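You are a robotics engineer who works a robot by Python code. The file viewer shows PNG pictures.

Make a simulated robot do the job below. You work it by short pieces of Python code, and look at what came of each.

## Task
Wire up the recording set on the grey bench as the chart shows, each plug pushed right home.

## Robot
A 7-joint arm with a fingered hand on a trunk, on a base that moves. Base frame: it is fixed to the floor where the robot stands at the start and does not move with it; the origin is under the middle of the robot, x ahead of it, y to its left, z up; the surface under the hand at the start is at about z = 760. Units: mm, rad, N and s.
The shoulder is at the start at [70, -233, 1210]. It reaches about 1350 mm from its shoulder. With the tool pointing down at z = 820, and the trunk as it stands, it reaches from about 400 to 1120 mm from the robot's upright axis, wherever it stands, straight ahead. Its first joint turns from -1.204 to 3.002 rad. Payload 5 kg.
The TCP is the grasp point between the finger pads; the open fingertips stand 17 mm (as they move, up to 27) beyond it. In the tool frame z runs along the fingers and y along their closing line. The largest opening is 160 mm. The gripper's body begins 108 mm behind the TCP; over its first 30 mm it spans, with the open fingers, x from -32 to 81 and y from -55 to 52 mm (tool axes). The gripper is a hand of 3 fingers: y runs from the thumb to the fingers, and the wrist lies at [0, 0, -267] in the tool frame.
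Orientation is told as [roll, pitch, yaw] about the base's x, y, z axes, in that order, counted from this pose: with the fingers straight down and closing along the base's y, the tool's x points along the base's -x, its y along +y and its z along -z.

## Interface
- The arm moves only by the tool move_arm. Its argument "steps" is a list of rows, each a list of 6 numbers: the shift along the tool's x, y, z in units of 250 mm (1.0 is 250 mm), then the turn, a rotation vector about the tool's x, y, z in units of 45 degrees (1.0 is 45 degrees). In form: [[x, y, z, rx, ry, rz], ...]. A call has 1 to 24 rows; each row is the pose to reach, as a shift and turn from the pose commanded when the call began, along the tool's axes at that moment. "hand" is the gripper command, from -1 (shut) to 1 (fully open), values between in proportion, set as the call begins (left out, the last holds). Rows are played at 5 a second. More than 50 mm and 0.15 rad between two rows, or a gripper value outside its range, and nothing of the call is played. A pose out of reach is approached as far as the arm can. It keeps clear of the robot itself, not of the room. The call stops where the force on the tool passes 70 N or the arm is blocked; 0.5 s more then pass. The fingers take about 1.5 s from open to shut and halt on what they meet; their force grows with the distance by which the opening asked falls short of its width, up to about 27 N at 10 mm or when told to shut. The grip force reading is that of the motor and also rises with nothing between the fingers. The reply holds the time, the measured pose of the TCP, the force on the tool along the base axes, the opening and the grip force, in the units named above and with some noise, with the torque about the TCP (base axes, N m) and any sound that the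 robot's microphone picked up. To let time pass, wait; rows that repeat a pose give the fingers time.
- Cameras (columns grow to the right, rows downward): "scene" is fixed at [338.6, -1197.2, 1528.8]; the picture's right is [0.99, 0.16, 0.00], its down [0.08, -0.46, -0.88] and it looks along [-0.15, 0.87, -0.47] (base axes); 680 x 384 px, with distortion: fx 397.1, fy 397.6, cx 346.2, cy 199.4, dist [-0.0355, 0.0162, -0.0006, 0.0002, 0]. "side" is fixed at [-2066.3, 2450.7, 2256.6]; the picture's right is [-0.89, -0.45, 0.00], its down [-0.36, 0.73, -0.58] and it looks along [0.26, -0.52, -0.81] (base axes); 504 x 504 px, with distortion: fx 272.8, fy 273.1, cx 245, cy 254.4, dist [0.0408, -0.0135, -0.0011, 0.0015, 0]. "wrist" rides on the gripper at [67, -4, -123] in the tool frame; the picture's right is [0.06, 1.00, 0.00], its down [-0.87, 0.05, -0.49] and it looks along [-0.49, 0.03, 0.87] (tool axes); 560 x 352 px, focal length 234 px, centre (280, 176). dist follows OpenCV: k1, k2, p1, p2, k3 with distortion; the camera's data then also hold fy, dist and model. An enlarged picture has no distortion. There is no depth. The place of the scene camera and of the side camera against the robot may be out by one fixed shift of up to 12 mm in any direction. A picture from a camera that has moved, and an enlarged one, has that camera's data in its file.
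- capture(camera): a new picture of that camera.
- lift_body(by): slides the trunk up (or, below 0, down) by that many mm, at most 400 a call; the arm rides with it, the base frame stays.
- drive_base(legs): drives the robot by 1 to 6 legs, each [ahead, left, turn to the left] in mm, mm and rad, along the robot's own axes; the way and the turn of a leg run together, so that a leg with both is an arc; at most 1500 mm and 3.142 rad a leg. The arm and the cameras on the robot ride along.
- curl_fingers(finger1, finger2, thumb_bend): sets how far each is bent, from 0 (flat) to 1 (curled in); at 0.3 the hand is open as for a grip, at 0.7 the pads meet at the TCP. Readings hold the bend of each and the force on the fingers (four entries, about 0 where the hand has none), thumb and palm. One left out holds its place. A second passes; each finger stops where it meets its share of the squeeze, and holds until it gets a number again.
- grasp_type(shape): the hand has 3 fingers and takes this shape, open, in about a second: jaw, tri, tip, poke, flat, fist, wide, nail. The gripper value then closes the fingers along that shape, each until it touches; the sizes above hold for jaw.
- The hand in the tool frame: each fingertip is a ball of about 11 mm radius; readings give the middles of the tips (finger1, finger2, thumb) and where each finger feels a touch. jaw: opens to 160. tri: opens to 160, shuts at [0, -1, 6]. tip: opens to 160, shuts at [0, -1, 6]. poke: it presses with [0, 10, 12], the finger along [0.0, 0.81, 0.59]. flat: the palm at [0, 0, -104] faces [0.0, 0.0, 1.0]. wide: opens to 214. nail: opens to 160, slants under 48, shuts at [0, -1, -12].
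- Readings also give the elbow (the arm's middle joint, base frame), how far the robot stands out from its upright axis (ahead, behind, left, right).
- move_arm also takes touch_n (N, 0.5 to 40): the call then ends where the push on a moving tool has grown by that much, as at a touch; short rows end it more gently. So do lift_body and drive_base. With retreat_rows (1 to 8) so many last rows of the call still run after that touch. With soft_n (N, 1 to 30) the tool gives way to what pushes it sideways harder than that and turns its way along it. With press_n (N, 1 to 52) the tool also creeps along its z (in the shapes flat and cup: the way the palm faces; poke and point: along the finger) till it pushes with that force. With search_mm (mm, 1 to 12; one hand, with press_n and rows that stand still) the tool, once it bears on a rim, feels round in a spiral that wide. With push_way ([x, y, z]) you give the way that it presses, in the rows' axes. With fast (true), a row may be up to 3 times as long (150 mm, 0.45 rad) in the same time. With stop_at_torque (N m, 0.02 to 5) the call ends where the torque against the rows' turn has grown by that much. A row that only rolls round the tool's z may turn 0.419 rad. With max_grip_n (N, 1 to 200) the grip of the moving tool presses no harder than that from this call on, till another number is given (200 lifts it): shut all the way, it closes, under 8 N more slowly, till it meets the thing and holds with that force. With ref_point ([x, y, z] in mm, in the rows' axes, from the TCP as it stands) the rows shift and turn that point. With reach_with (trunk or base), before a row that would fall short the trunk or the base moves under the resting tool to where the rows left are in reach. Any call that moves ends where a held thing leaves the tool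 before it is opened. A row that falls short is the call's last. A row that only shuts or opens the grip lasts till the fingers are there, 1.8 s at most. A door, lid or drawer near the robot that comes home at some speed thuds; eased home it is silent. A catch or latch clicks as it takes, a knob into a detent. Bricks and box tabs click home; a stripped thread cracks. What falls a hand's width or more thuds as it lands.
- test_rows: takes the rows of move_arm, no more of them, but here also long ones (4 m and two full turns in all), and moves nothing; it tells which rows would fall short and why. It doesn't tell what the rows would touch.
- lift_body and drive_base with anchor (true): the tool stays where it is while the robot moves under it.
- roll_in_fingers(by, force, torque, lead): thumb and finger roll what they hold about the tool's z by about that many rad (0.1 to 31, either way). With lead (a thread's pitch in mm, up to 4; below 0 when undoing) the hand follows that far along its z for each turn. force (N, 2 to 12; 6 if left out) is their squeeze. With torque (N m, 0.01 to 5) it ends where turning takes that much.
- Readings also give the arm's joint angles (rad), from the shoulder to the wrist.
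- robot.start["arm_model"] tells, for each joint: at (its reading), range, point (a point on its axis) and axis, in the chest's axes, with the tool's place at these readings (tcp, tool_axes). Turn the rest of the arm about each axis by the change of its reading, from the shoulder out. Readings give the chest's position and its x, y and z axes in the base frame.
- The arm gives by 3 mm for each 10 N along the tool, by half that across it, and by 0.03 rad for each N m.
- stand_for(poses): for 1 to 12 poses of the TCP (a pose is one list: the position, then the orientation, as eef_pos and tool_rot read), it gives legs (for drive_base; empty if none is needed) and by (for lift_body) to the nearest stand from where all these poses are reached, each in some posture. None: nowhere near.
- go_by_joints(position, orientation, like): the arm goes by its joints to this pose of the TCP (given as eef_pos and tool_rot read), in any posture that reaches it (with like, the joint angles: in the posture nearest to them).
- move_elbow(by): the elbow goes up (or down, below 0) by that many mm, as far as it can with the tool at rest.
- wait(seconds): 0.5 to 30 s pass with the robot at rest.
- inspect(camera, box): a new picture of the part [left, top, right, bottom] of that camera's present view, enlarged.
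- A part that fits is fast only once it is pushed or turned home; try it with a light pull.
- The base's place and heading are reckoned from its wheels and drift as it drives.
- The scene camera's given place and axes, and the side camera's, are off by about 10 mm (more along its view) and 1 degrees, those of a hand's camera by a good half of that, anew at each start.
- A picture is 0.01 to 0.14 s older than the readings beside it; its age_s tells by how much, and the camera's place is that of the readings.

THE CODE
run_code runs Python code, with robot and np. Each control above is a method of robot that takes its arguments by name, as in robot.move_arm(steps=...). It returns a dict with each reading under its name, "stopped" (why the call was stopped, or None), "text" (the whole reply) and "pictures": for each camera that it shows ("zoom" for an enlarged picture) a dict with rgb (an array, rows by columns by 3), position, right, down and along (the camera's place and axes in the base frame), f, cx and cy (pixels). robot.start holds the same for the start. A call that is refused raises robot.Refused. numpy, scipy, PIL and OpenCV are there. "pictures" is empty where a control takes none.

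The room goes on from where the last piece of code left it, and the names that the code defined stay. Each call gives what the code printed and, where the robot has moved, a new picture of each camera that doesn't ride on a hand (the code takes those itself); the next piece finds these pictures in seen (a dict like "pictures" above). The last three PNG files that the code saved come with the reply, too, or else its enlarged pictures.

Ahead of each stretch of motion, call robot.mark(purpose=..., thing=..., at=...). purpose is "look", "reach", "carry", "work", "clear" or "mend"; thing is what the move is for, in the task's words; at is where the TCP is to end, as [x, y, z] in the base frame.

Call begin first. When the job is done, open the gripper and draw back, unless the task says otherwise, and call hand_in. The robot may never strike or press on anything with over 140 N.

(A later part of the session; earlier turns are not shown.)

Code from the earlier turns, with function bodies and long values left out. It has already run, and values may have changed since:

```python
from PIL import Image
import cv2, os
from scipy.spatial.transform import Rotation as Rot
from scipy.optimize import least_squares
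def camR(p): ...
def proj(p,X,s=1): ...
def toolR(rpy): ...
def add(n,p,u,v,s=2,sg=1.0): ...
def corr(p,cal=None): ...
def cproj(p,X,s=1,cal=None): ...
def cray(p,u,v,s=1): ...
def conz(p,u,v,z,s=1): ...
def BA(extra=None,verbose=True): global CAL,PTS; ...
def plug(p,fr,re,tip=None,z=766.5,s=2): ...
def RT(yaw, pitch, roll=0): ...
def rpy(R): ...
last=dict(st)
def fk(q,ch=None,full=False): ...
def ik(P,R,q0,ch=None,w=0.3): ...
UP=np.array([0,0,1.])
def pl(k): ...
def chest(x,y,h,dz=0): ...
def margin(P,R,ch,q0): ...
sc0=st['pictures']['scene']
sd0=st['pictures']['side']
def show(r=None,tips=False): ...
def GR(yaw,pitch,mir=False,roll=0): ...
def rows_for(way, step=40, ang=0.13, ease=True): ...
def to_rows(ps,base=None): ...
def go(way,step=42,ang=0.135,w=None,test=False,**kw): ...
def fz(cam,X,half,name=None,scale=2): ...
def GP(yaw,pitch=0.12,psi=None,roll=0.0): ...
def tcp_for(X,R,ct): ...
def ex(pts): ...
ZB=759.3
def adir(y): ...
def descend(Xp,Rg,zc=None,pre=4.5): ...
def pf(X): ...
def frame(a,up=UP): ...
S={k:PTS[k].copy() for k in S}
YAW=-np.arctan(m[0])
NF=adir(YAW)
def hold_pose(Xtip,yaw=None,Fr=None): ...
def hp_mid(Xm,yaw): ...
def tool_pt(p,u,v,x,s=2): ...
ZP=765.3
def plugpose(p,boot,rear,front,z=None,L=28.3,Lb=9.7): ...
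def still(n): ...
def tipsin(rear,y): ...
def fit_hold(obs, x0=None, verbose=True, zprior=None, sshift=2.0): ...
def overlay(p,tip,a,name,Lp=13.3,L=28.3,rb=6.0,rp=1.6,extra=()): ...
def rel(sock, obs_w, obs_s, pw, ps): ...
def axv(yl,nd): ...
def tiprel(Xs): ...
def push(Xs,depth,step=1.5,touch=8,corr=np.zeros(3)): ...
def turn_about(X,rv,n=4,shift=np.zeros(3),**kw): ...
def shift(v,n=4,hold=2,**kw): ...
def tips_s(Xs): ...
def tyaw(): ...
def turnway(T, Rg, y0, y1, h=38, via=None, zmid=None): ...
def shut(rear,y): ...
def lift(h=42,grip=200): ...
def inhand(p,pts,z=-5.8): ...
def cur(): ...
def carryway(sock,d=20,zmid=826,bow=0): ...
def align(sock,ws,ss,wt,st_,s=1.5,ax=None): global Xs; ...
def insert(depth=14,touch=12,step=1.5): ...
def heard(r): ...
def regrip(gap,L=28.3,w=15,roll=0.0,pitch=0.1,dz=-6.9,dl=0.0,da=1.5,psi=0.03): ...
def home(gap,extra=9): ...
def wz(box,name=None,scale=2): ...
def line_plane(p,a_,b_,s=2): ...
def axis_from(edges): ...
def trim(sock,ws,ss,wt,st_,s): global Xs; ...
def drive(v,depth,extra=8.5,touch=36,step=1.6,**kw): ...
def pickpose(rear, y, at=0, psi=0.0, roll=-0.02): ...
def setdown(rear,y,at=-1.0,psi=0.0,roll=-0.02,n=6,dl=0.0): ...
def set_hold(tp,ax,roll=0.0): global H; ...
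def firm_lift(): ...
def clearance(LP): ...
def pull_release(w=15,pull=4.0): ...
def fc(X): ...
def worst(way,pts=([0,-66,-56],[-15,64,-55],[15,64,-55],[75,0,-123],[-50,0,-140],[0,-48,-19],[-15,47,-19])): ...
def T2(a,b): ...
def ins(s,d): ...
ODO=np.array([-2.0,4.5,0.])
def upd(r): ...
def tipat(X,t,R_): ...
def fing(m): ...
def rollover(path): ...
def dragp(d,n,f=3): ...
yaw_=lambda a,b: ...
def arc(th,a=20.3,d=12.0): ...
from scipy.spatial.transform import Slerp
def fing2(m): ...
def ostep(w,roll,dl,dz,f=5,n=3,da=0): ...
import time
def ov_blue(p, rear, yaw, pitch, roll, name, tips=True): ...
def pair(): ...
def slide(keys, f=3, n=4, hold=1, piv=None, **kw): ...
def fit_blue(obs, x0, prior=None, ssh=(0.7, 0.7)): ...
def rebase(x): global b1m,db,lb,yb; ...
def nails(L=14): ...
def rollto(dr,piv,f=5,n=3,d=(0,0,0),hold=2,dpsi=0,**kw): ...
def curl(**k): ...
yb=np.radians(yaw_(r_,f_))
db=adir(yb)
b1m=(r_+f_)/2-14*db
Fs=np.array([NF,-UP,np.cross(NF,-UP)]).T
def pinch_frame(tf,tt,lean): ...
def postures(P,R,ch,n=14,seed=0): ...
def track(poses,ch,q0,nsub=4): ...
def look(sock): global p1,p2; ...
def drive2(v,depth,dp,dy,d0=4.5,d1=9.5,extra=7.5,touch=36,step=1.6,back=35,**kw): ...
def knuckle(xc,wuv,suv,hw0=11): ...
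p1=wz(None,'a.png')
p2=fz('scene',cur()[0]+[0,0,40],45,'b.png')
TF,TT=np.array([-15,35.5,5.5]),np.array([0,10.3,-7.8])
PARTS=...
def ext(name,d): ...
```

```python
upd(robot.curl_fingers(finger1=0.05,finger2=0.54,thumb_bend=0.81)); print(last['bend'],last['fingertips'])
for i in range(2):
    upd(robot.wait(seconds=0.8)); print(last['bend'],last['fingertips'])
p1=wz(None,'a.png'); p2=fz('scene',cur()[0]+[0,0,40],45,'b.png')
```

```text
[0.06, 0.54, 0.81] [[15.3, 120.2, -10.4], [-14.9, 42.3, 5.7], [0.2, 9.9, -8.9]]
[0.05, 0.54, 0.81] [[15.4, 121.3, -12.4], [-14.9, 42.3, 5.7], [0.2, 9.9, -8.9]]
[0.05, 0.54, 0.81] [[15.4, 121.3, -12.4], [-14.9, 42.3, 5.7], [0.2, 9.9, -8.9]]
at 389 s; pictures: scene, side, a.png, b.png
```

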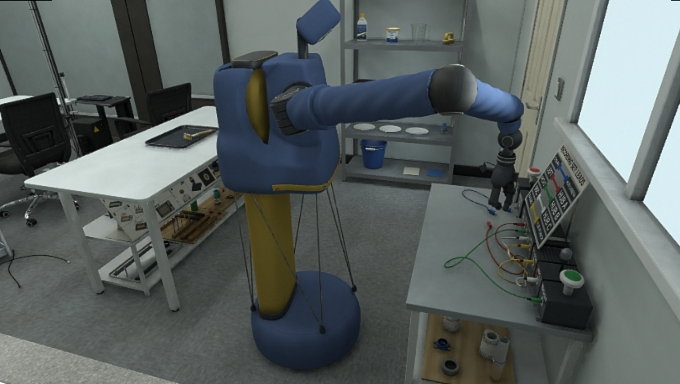

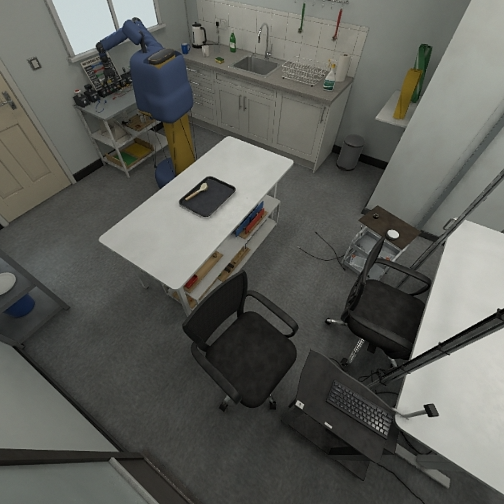

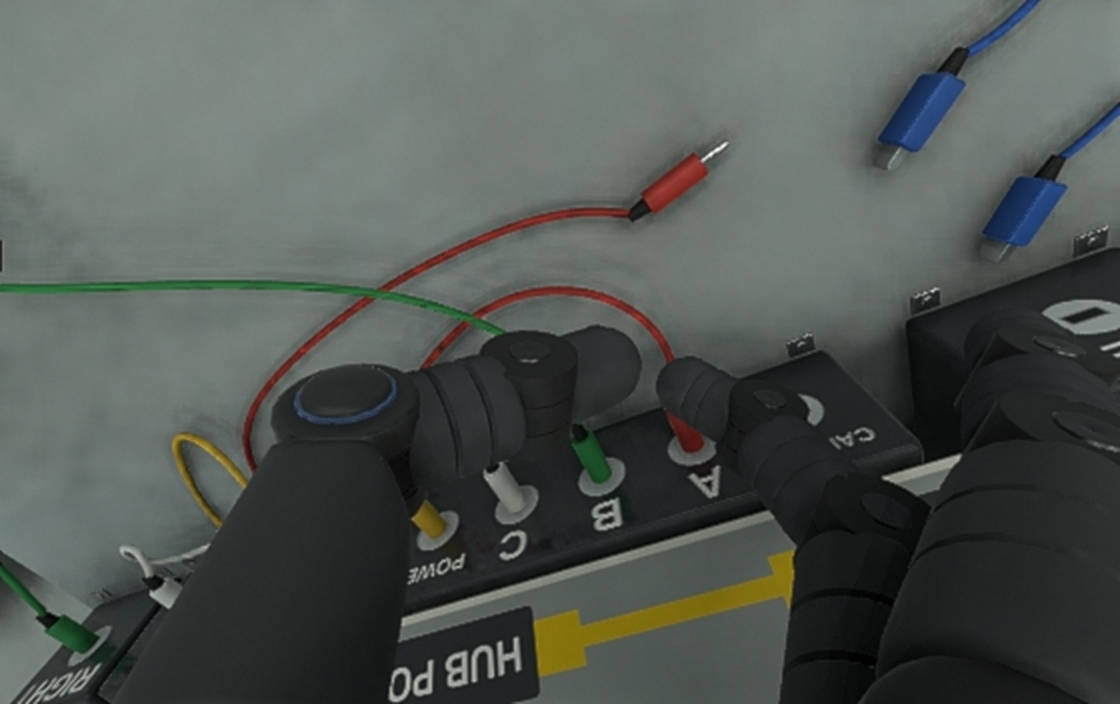

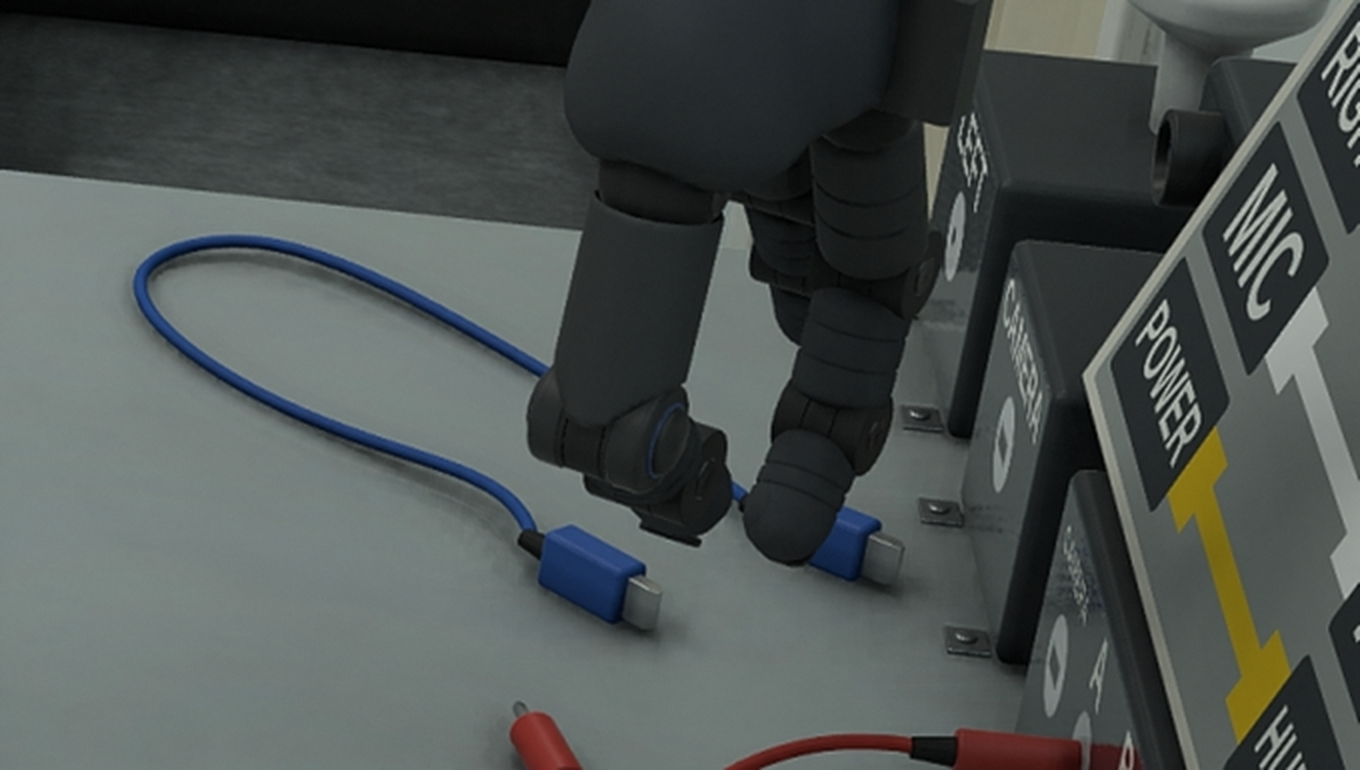

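```python
kl=knuckle(0,(527,351),(712,480),12); km=knuckle(0,(348,392),(668,440),15); k1=knuckle(15,(1055,347),None,10)
TF,TT=np.array([-15,34.6,5.6]),np.array([0,10.5,-9.2])
PARTS['th last']=([0,kl[0],kl[1]],11.5,12); PARTS['th mid']=([0,km[0],km[1]],13,15); PARTS['f2 last']=([-15,52.5,-13.6],10,10.5)
def cloud():
    pts=[]; th=np.linspace(0,2*np.pi,24,endpoint=False)
    for k in ['th last','th mid']:
        c,r,hw=PARTS[k]
        for sx in (-1,1): pts+=[np.array(c)+[sx*hw*0.92,r*np.cos(t),r*np.sin(t)] for t in th]
    sph=[np.array([np.cos(a)*np.cos(b),np.sin(a)*np.cos(b),np.sin(b)]) for a in th for b in np.linspace(-1.4,1.4,9)]
    A,B,C=np.array(PARTS['th last'][0]),np.array(PARTS['th mid'][0]),np.array([0,-36,-104.])
    for s in np.linspace(0,1,9): pts+=[A+(B-A)*s+12.5*d for d in sph]+[B+(C-B)*s+14*d for d in sph]
    for c in ([0,-23,-125],[0,20,-125]): pts+=[np.array(c)+32*d for d in sph]
    pts+=[np.array([-50,y,z]) for y in (-20,20) for z in (-135,-170)]
    for z in (-190,-230,-267): pts+=[np.array([0,0,z])+50*d for d in sph]
    return np.array(pts)
CL=cloud()
for lean in (0.25,0.35,0.45,0.52):
    Fp,cp=pinch_frame(TF,TT,lean); a,n,u=Fp.T; Q=(CL-cp)@Fp; z=802-Q[:,1]
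    lim=np.where(z<850,0,7+np.maximum(0,z-858)*0.45); i=np.argmax(Q[:,0]-lim)
    print('lean',lean,'face at least %.1f ahead'%(Q[i,0]-lim[i]),'by',CL[i],'z %.0f left %.0f'%(z[i],Q[i,2]),'| under 850: %.1f'%Q[z<850,0].max(),'| f1 open',Fp.T@(np.array([15,125,-16])-cp),'f1 last',Fp.T@(np.array([15,k1[0],k1[1]])-cp), 'up',u)
    print('   below at pick',{k:round(ext(k,-u)+cp@u) for k in ['f2 last','th last','th mid','cam']},' below at socket',{k:round(ext(k,n)-cp@n) for k in ['f2 last','f2 mid','f1 last(.5)']})
```

```text
[-10.31 -25.38  12.77] [ 0.13 -0.85 -1.97 -1.81  0.54]
[-43.52 -48.32  14.33] [-0.01 -0.23 -0.3  -0.58 -0.47]
[106.67 -32.67  10.  ] [-0.  0.  0.]
lean 0.25 face at least 28.3 ahead by [-13.8  -50.02 -37.07] z 870 left 16 | under 850: 25.8 | f1 open [-83.6   60.02  24.74] f1 last [-76.45  38.51  34.74] up [-0.47  0.23 -0.85]
   below at pick {'f2 last': -7, 'th last': 7, 'th mid': -2, 'cam': -42}  below at socket {'f2 last': 34, 'f2 mid': 28, 'f1 last(.5)': 28}
lean 0.35 face at least 26.0 ahead by [-13.8  -50.02 -37.07] z 870 left 21 | under 850: 23.8 | f1 open [-85.96  60.02  14.56] f1 last [-80.06  38.51  25.35] up [-0.56  0.15 -0.81]
   below at pick {'f2 last': -4, 'th last': 6, 'th mid': -4, 'cam': -33}  below at socket {'f2 last': 34, 'f2 mid': 28, 'f1 last(.5)': 28}
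lean 0.45 face at least 23.1 ahead by [-13.8  -50.02 -37.07] z 870 left 26 | under 850: 22.2 | f1 open [-87.11  60.02   3.59] f1 last [-82.61  38.51  15.04] up [-0.64  0.07 -0.76]
   below at pick {'f2 last': -2, 'th last': 6, 'th mid': -7, 'cam': -22}  below at socket {'f2 last': 34, 'f2 mid': 28, 'f1 last(.5)': 28}
lean 0.52 face at least 20.9 ahead by [-11.04 -18.45 -17.25] z 838 left 13 | under 850: 20.9 | f1 open [-87.06  60.02  -4.63] f1 last [-83.66  38.51   7.19] up [-0.7   0.01 -0.72]
   below at pick {'f2 last': 1, 'th last': 5, 'th mid': -8, 'cam': -14}  below at socket {'f2 last': 34, 'f2 mid': 28, 'f1 last(.5)': 28}
at 389 s; pictures: none, as the robot has not moved
```

```python
LEAN=0.42
Fp,cp=pinch_frame(TF,TT,LEAN); Rs_=Fs@Fp.T; Rk=frame(db)@Fp.T; Rk2=frame(adir(np.radians(-45)))@Fp.T
Rmid=Slerp([0,1],Rot.from_matrix([Rk,Rs_]))(0.5).as_matrix()
posesA=[cur(),(b1m+[0,0,13]-Rk@cp,Rk),(np.array([745,230,830.]),Rmid),(S['hCAM']-24*NF-Rs_@cp,Rs_),(np.array([740,290,830.]),Rmid),(np.array([760,295,772.])-Rk2@cp,Rk2),(np.array([745,300,830.]),Rmid),(S['CAM']-24*NF-Rs_@cp,Rs_),(np.array([720,260,850.]),GP(0,0,psi=0)),(np.array([688,162,760.]),GP(np.radians(100),0,psi=0)),(S['LEFT']-30*NF,GP(YAW,0,psi=0))]
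print('tool z at pick',Rk[:,2],'socket',Rs_[:,2])
t0=time.time(); q0=np.array(last['joint angles'])
for st in [(-96,900,0,0),(-96,1050,0,0),(-96,1050,-0.25,0),(0,1050,-0.4,0),(50,1150,-0.45,0),(100,1250,-0.5,0),(-96,900,-0.3,100),(0,1100,-0.4,100)]:
    ch=chest(*st); ms,q=track(posesA,ch,q0,3); print(st,ms)
print(time.time()-t0)
```

```text
tool z at pick [ 0.62 -0.06 -0.78] socket [ 0.32 -0.83 -0.46]
(-96, 900, 0, 0) [0.17, 0.61, 0.3, 0.13, 0.26, 0.67, 0.25, 0.03, 0.22, 0.28, 0.3]
(-96, 1050, 0, 0) [0.13, 0.62, 0.42, 0.45, 0.37, 0.72, 0.36, 0.18, 0.19, 0.26, 0.27]
(-96, 1050, -0.25, 0) [-12.0, 0.78, 0.46, 0.48, 0.38, 0.83, 0.41, 0.24, 0.22, 0.18, 0.27]
(0, 1050, -0.4, 0) [0.19, 0.65, 0.46, 0.42, 0.41, 0.78, 0.4, 0.19, 0.26, 0.3, 0.25]
(50, 1150, -0.45, 0) [-15.0, 0.77, 0.53, 0.56, 0.45, 0.82, 0.47, 0.34, 0.24, 0.17, 0.31]
(100, 1250, -0.5, 0) [-50.0, 0.78, 0.62, 0.56, 0.49, 0.71, 0.53, 0.58, 0.16, -27.0, 0.28]
(-96, 900, -0.3, 100) [0.31, 0.64, 0.44, 0.29, 0.39, 0.77, 0.38, 0.14, 0.33, 0.38, 0.34]
(0, 1100, -0.4, 100) [-6.0, 0.87, 0.56, 0.59, 0.47, 0.85, 0.5, 0.41, 0.27, 0.17, 0.29]
13.15275764465332
at 389 s; pictures: none, as the robot has not moved
```

```python
ps=robot.capture(camera='side')['pictures']['side']; sc=robot.capture(camera='scene')['pictures']['scene']
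def proj_raw(base,X):
    o,R=corr(base); c=R.T@(np.array(X,float)-o); x,y=c[:2]/c[2]; k=base['dist']; r2=x*x+y*y; g=1+k[0]*r2+k[1]*r2*r2
    return np.array([base['cx']+base['f']*x*g,base['cy']+base['fy']*y*g])
for pic,base,name in [(ps,sd0,'a.png'),(sc,sc0,'b.png')]:
    im=cv2.resize(np.ascontiguousarray(pic['rgb']),None,fx=2,fy=2,interpolation=cv2.INTER_CUBIC)
    for c in [(-96,291),(-50,700),(50,1150)]:
        for z,col in [(0,(255,0,0)),(750,(0,255,255))]:
            pts=np.array([2*proj_raw(base,[c[0]+300*np.cos(t),c[1]+300*np.sin(t),z]) for t in np.linspace(0,6.283,40)])
            cv2.polylines(im,[pts.round().astype(np.int32)],True,col,1)
    Image.fromarray(im).save(name)
```

```text
at 389 s; pictures: a.png, b.png
```

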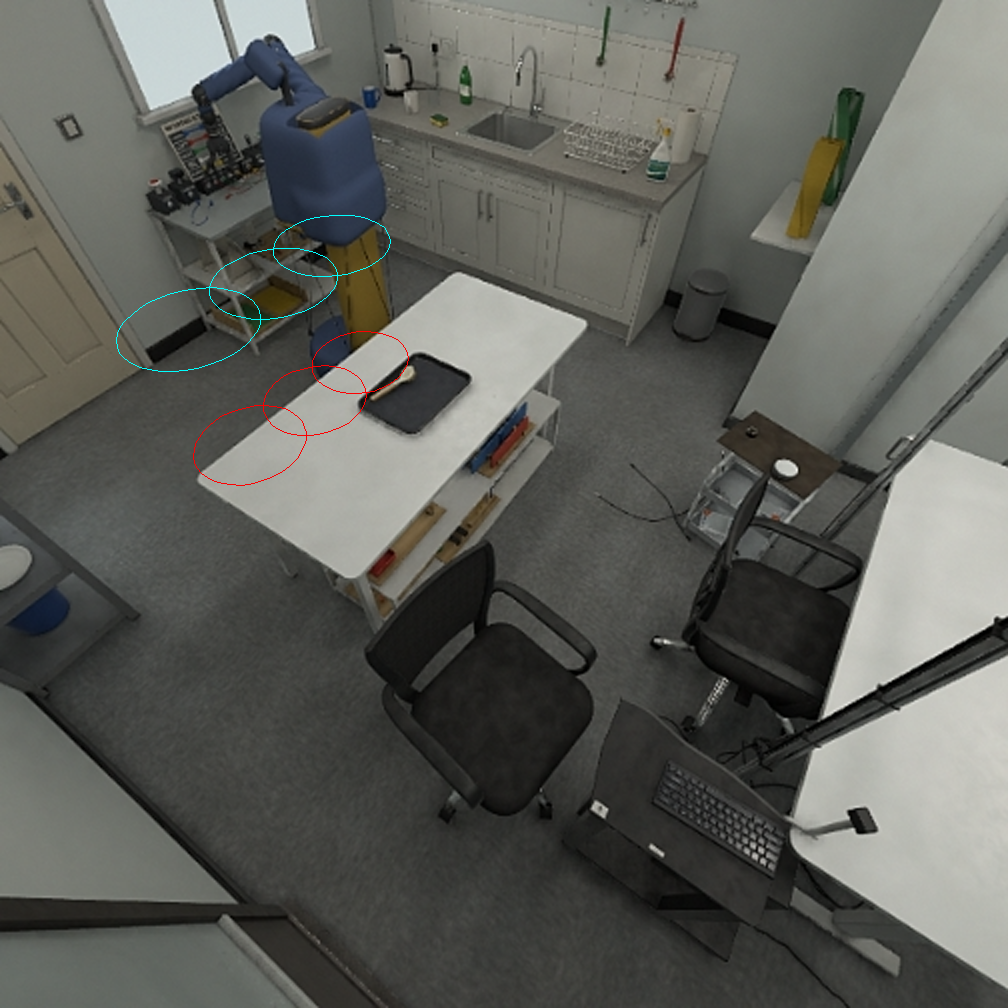

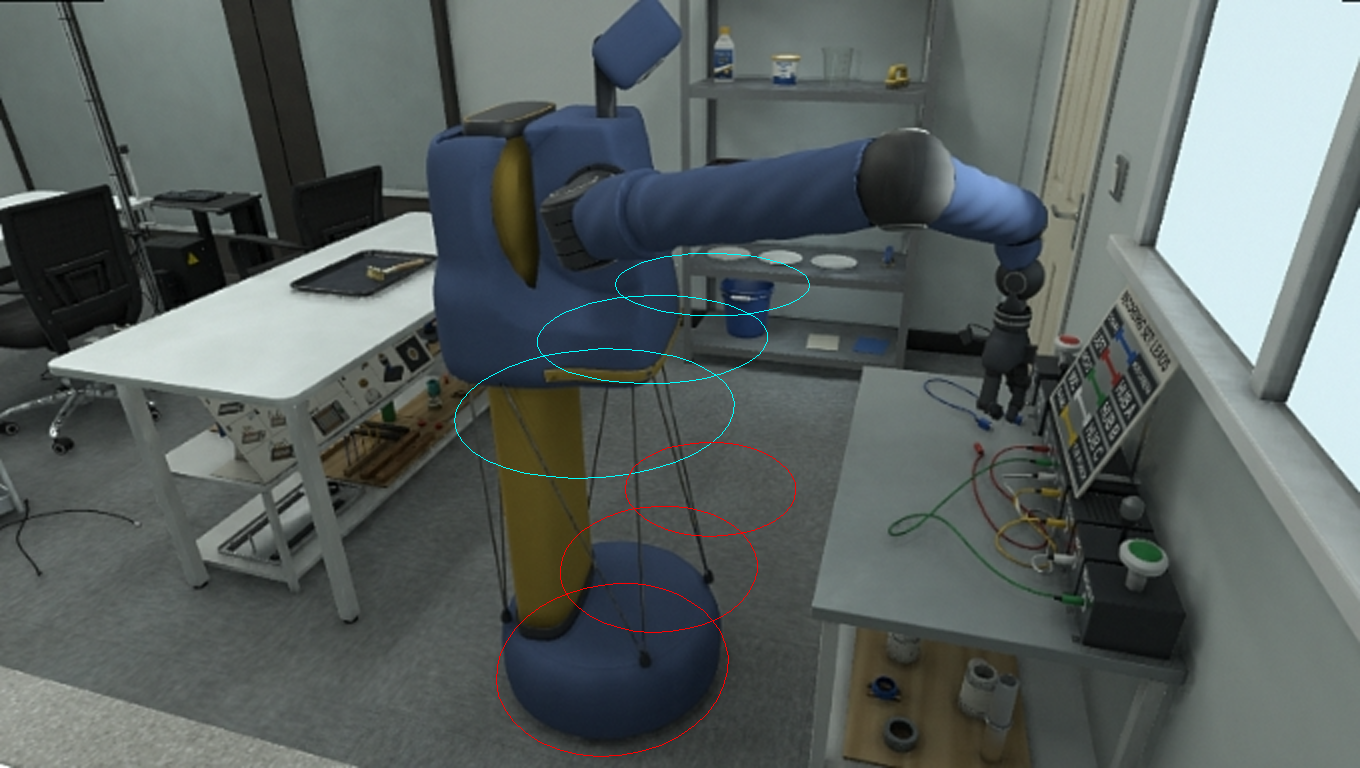

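```python
Th=b1m+5*db+[0,0,75]-Rk@cp
go([(Th,Rk)],test=True)
go([(Th,Rk)])
P_before=cur()
w0=wz(None,'a.png')
r=upd(robot.drive_base(legs=[[0,770,0]],anchor=True)); show(); print(r['text'])
w1=wz(None,'b.png')
```

```text
6 every row is in reach
fingertips at the last pose, as now bent (base frame): [[711.0, 381.0, 836.0], [728.0, 296.0, 834.0], [701.0, 269.0, 833.0]]
t 391.3 pos [705.6, 258.3, 825.6] rot [0.116, -0.663, -0.29] F [-0.3, 0.8, -1.1] T [-0.01, 0.01, 0.02] w 97.4 grip 0.0 stop None
   q [1.861, 0.307, -2.138, 2.007, -1.159, -0.606, 1.925] tips [[15.4, 121.3, -12.4], [-14.9, 42.3, 5.7], [0.2, 9.9, -8.9]] ff [0.0, 0.0, 0.1, 0.0, 0.0, 0.1]
t 407.3 pos [700.0, 262.3, 823.8] rot [0.116, -0.663, -0.291] F [0.8, -0.1, -0.2] T [-0.04, 0.0, 0.01] w 97.4 grip 0.0 stop None
   q [2.11, 1.447, -2.391, 1.578, -0.627, -0.091, 0.353] tips [[15.4, 121.3, -12.4], [-14.9, 42.3, 5.7], [0.2, 9.9, -8.9]] ff [0.1, 0.1, 0.1, 0.0, 0.0, 0.1]
t: 407.3
eef_pos: [700.0, 262.3, 823.8]
tool_rot: [0.116, -0.663, -0.291]
wrist_force: [0.8, -0.1, -0.2]
ft_torque: [-0.04, 0.0, 0.01]
width: 97.4
gripper_force: 0.0
shape: fingers
bend: [0.05, 0.54, 0.81]
finger forces: [0.1, 0.1, 0.1, 0.0, 0.0, 0.1]
fingertips: [[15.4, 121.3, -12.4], [-14.9, 42.3, 5.7], [0.2, 9.9, -8.9]]
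joint angles: [2.11, 1.447, -2.391, 1.578, -0.627, -0.091, 0.353]
elbow: [65.6, 283.5, 1229.4]
trunk travel left (down, up): [-595.0, 345.0]
robot x, y, heading: [-105.3, 1071.9, 0.001]
stands out: [843.0, 280.0, 280.0, 869.0]
chest position: [-98.0, 1062.6, 1204.6]
chest axes: [[1.0, -0.0001, -0.0028], [0.0001, 1.0, 0.0067], [0.0028, -0.0067, 1.0]]
at 407 s; pictures: scene, side, a.png, b.png
```

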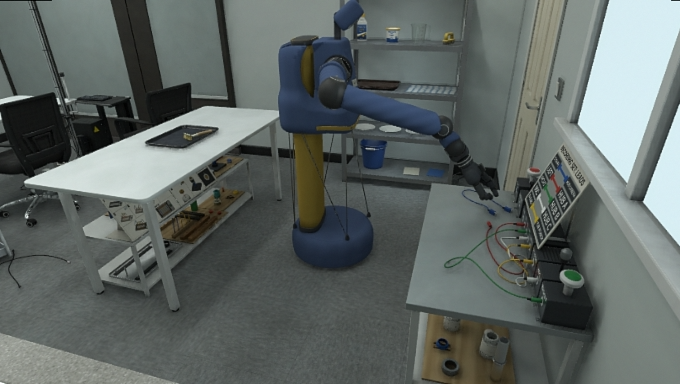

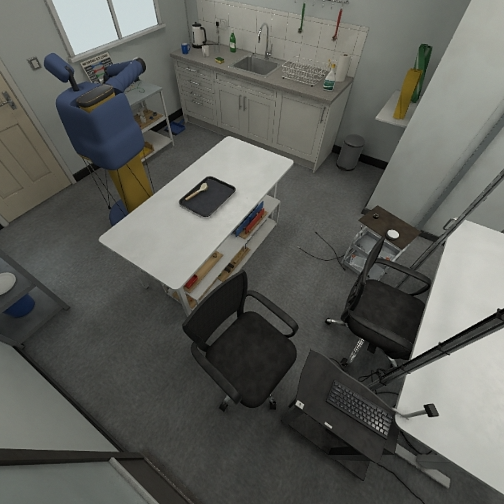

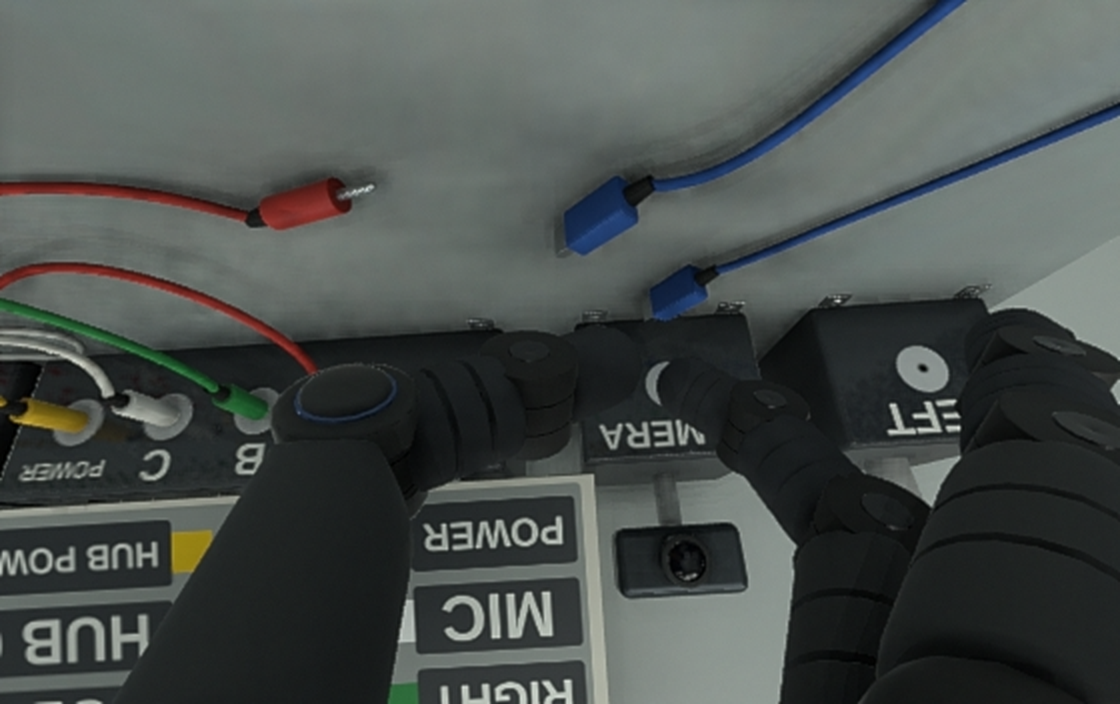

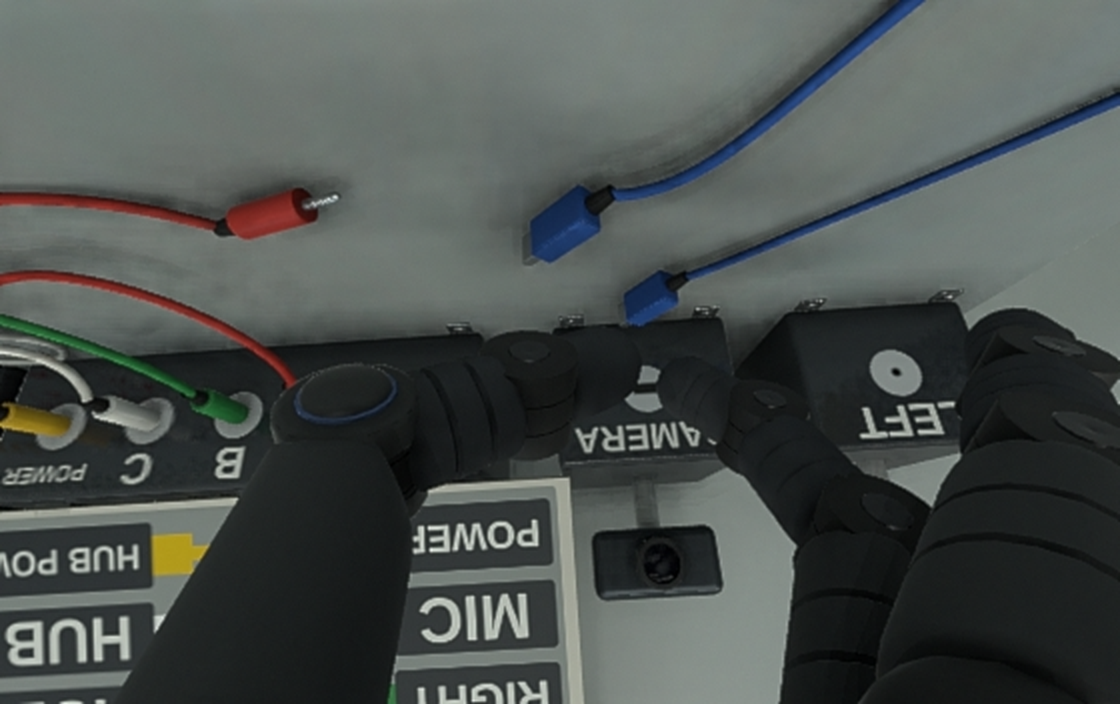

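```python
M=[((922,368),(896,372),802),((651,184),(611,192),ZB+8),((372,188),(338,198),ZP),((250,217),(219,227),ZP),((717,271),(686,277),ZB+8),((481,324),(459,328),ZB+3)]
Xw=[conz(w0,*a,z,2) for a,b,z in M]; Xw[0]=S['LEFT']; o,d=cray(w0,922,368,2); Xw[0]=o+d*((S['LEFT']-o)@d); print(Xw[0]-S['LEFT'])
for a,b in [((684,561),(658,563)),((593,476),(569,478))]:
    o,d=cray(w0,*a,2); t=((S['CAM']+10*NF-o)@NF)/(d@NF); Xw.append(o+d*t); M.append((a,b,None))
def f(x):
    c=w1['Pt']; Rz=Rot.from_euler('z',x[3]).as_matrix()
    return np.concatenate([cproj(w1,c+Rz.T@(X-x[:3]-c),2)-m[1] for X,m in zip(Xw,M)]+[[x[2]/1.0,x[3]/0.01]])
s=least_squares(f,np.zeros(4)); print(s.x,np.degrees(s.x[3]),s.fun); print(np.array(Xw))
```

```text
[ 1.13 -1.4   1.04]
[ 3.97  9.44  1.34 -0.  ] -0.27266169277901803 [-0.12 -0.6   0.22  0.93 -1.21 -0.    0.74 -0.68  1.35 -0.58  0.66  0.42 -1.1   0.17 -0.36  0.89  1.34 -0.48]
[[840.42 436.72 803.14]
 [706.04 295.2  767.3 ]
 [688.9  201.86 765.3 ]
 [692.79 152.55 765.3 ]
 [771.23 326.28 767.3 ]
 [805.05 201.67 762.3 ]
 [831.22 297.29 891.08]
 [825.95 256.59 848.15]]
at 407 s; pictures: none, as the robot has not moved
```

```python
dO=np.array([4,9.4,0.8]); ODO=ODO+dO; last['P']=last['P']+dO
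def pick_blue(m,d,h,at=5.5,gap=1.2):
    R=frame(d)@Fp.T; l=np.cross(UP,d); X=m+at*d-gap*l+[0,0,h]
    return X-R@cp,R
T,Rg=pick_blue(b1m,db,33)
go([(T,Rg)],step=20); fing2(b1m)
p1=wz([240,110,370,210],'a.png'); p2=fz('scene',b1m+8*db+[0,0,16],20,'b.png')
```

```text
t 408.8 pos [698.5, 248.2, 784.0] rot [0.123, -0.667, -0.295] F [-0.4, 1.2, -0.6] T [0.03, 0.0, 0.0] w 97.4 grip 0.0 stop None
   q [1.866, 1.45, -2.201, 1.532, -0.567, -0.079, 0.316] tips [[15.4, 121.3, -12.4], [-14.9, 42.3, 5.7], [0.2, 9.9, -8.9]] ff [0.0, 0.0, 0.0, 0.0, 0.0, 0.0]
tips (along,left,h) [array([-77.69,  57.53,  37.15]), array([ 0.44, 20.48, 34.16]), array([  5.8 , -17.74,  33.12])] touch []
at 409 s; pictures: scene, side, a.png, b.png
```

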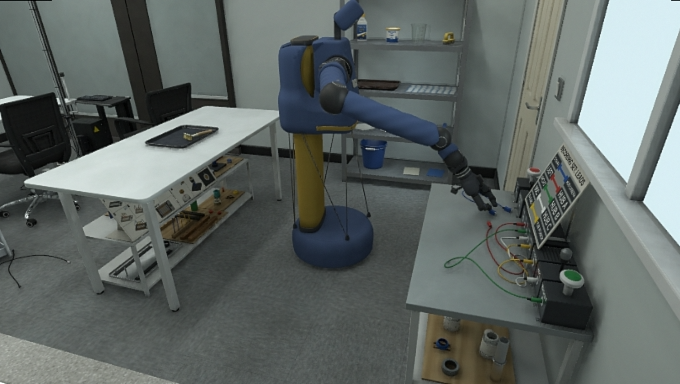

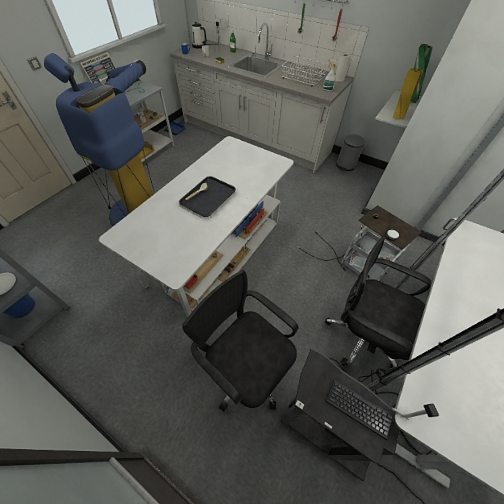

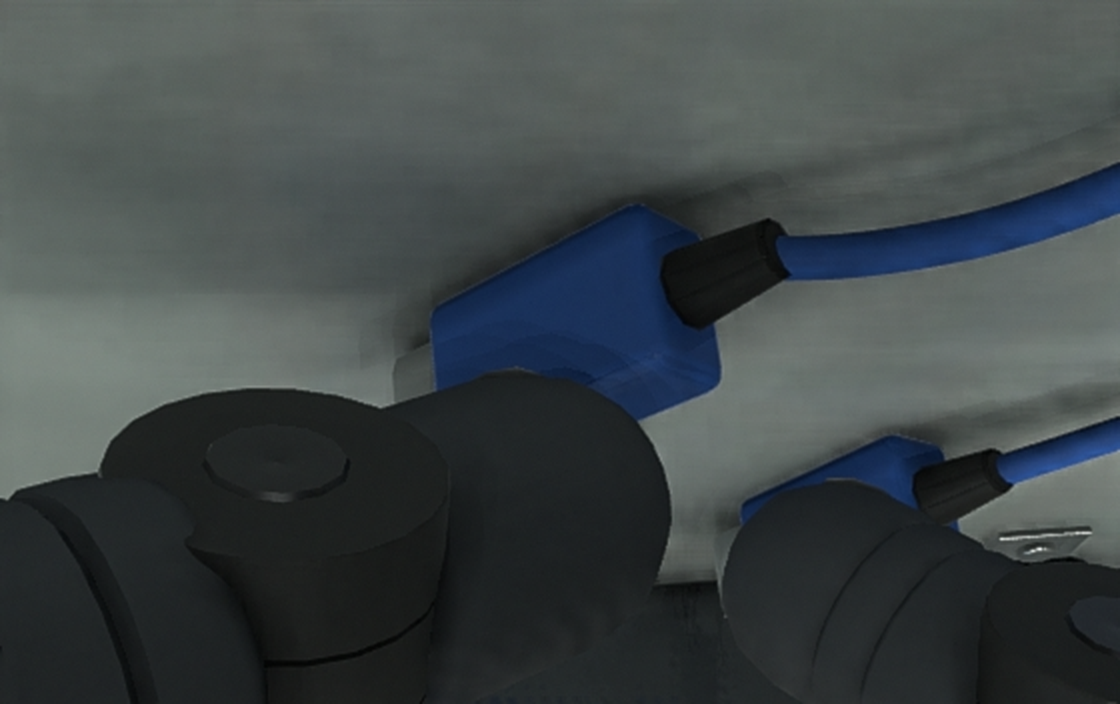

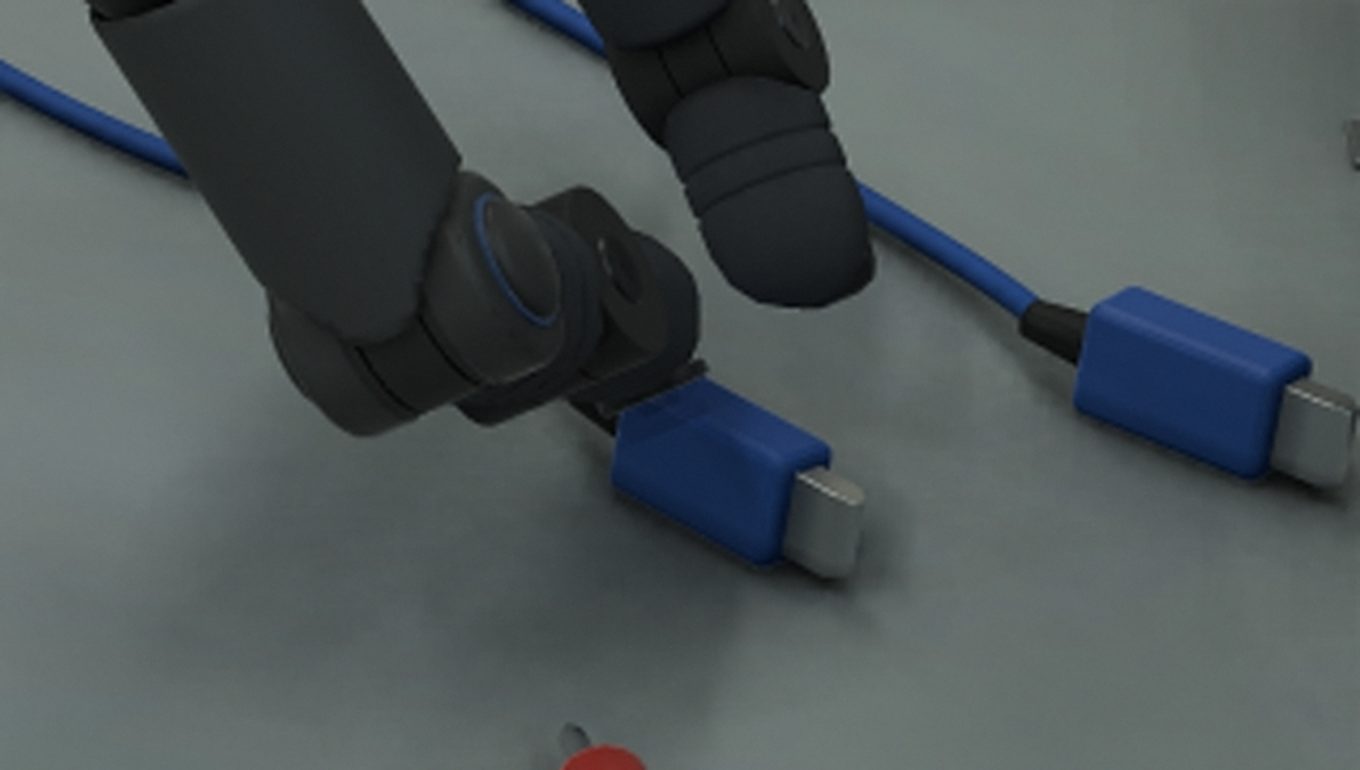

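```python
obs=[(p1,638,205,(0.3,-7.6,4.6)),(p1,433,313,(27.7,-7.6,4.6)),(p1,720,380,(0.3,7.6,-4.6)),(p1,655,355,(0.5,7.4,4.4)),(p1,776,252,(-9.7,0,0)),(p1,688,290,(0,0,0)),
     (p2,615,484,(0.3,-7.6,4.6)),(p2,764,563,(27.7,-7.6,4.6)),(p2,829,453,(27.7,7.6,-4.6)),(p2,857,498,(36.3,6.2,0)),(p2,843,575,(36.3,-6.2,0))]
c,x=fit_blue(obs,[0,0,8,yb,0,np.pi/2],prior={2:(8.5,1.0),4:(0,0.01),5:(np.pi/2,0.01)},ssh=(1.5,1.5))
ov_blue(p1,c,x[3],x[4],x[5],'a.png'); ov_blue(p2,c+camR(p2)@np.array([x[6],x[7],0]),x[3],x[4],x[5],'b.png'); print(np.degrees(yb))
```

```text
rear [0.55 1.57 9.27] yaw,pitch,roll [-54.22  -0.24  90.28] shift [-1.62 -0.03] res [ 0.69 -0.12 -1.14  0.18  0.31  0.05  1.09 -0.5  -0.27 -0.4  -0.67  0.22 -1.47 -1.24  0.27  1.38  1.68 -0.62  0.13 -0.57 -0.28  1.04 -1.08 -0.02
  0.77 -0.42  0.48]
-53.34343805015521
at 409 s; pictures: a.png, b.png
```

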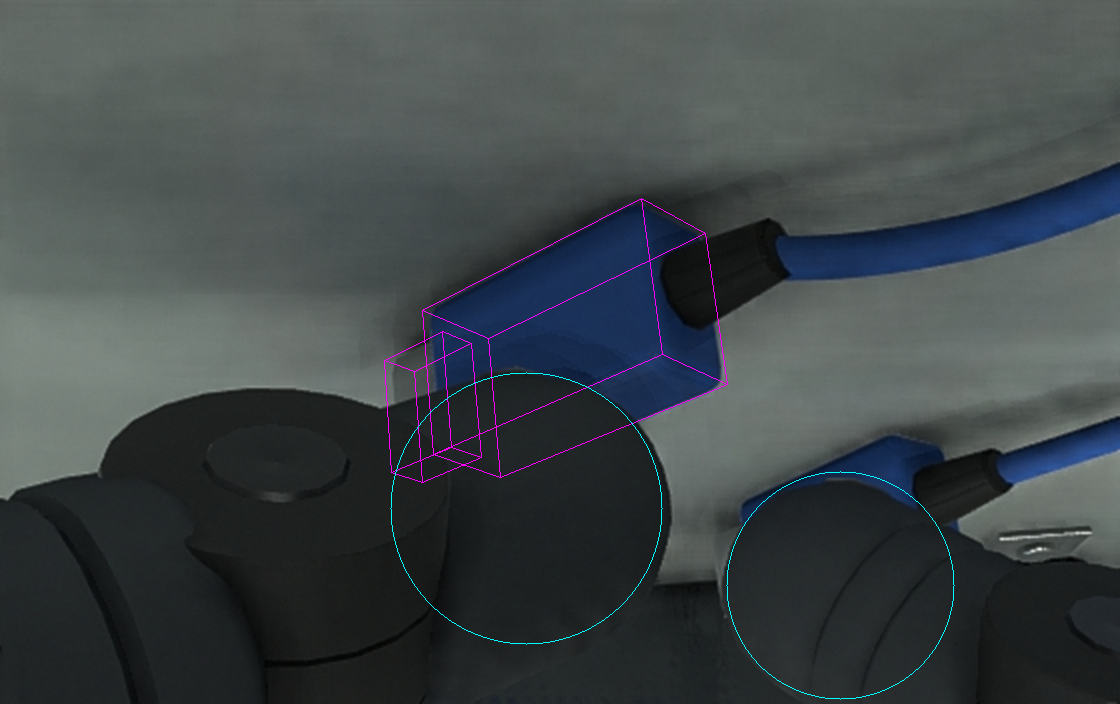

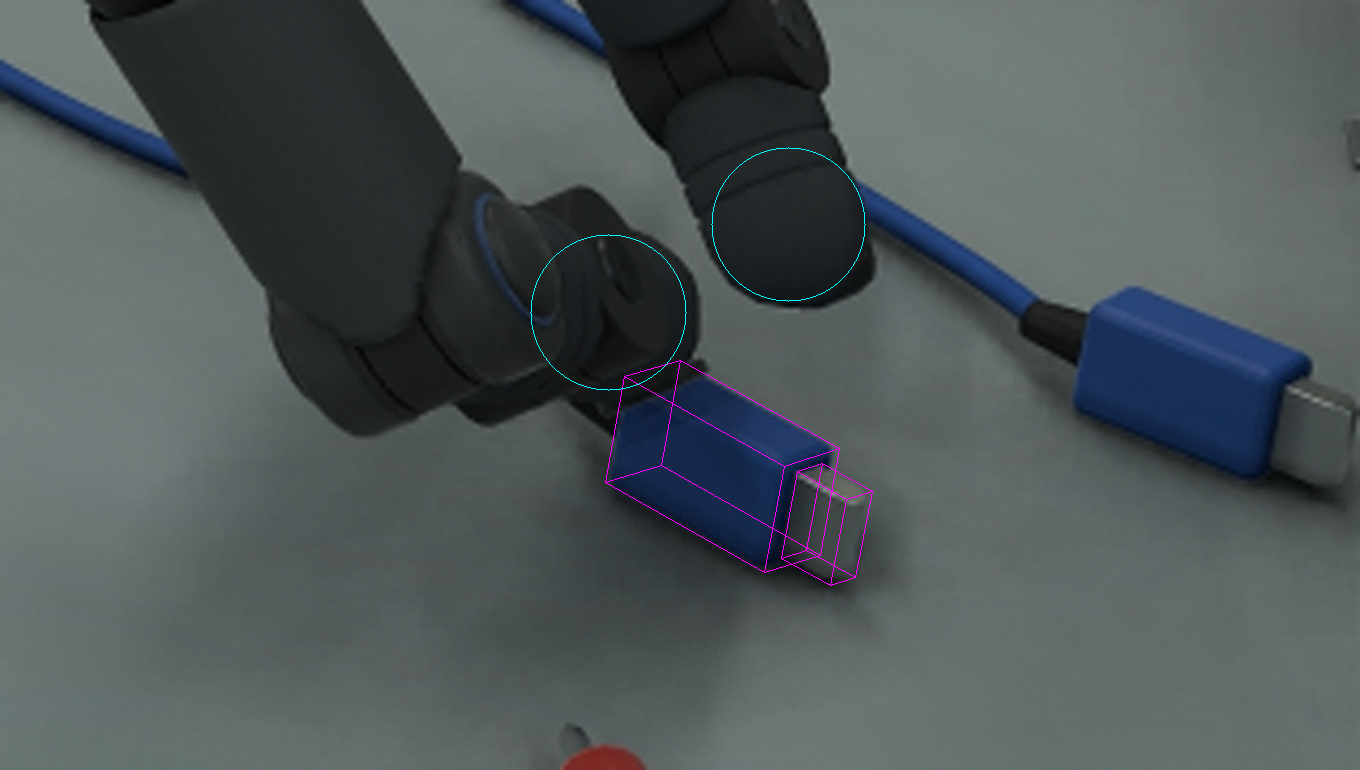

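```python
rebase(x)
T,Rg=pick_blue(b1m,db,15.5,at=5.8,gap=2.4)
go([(T+[0,0,10],Rg),(T,Rg)],step=6); fing2(b1m)
upd(robot.move_arm(steps=still(6),press_n=2,push_way=[float(v) for v in cur()[1].T@-UP])); show(); fing2(b1m)
p1=wz([240,120,370,220],'a.png'); p2=fz('scene',b1m+8*db+[0,0,16],20,'b.png')
```

```text
t 410.0 pos [698.1, 247.3, 766.5] rot [0.124, -0.665, -0.308] F [0.5, -0.4, 1.3] T [0.0, -0.02, 0.02] w 97.4 grip 0.8 stop None
   q [1.831, 1.44, -2.204, 1.522, -0.531, -0.084, 0.333] tips [[15.4, 121.3, -12.4], [-14.9, 42.3, 5.7], [0.2, 9.9, -8.9]] ff [0.1, 0.0, 0.1, 0.1, 1.5, 0.0]
tips (along,left,h) [array([-77.75,  55.57,  19.31]), array([ 0.54, 18.85, 16.31]), array([  6.05, -19.36,  15.28])] touch [None, None, array([  5.72, -13.56,   1.  ])]
t 411.7 pos [698.2, 246.9, 768.1] rot [0.125, -0.665, -0.309] F [0.2, 0.0, 1.9] T [-0.01, -0.03, -0.01] w 97.4 grip 0.7 stop None
   q [1.833, 1.44, -2.201, 1.522, -0.536, -0.084, 0.333] tips [[15.4, 121.3, -12.4], [-14.9, 42.3, 5.7], [-0.6, 10.0, -5.7]] ff [0.1, 0.1, 0.0, 0.0, 1.0, 0.0]
tips (along,left,h) [array([-77.26,  55.32,  22.01]), array([ 1.  , 18.54, 18.83]), array([  8.26, -17.73,  15.74])] touch [None, None, array([  7.39, -13.69,   1.41])]
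at 412 s; pictures: scene, side, a.png, b.png
```

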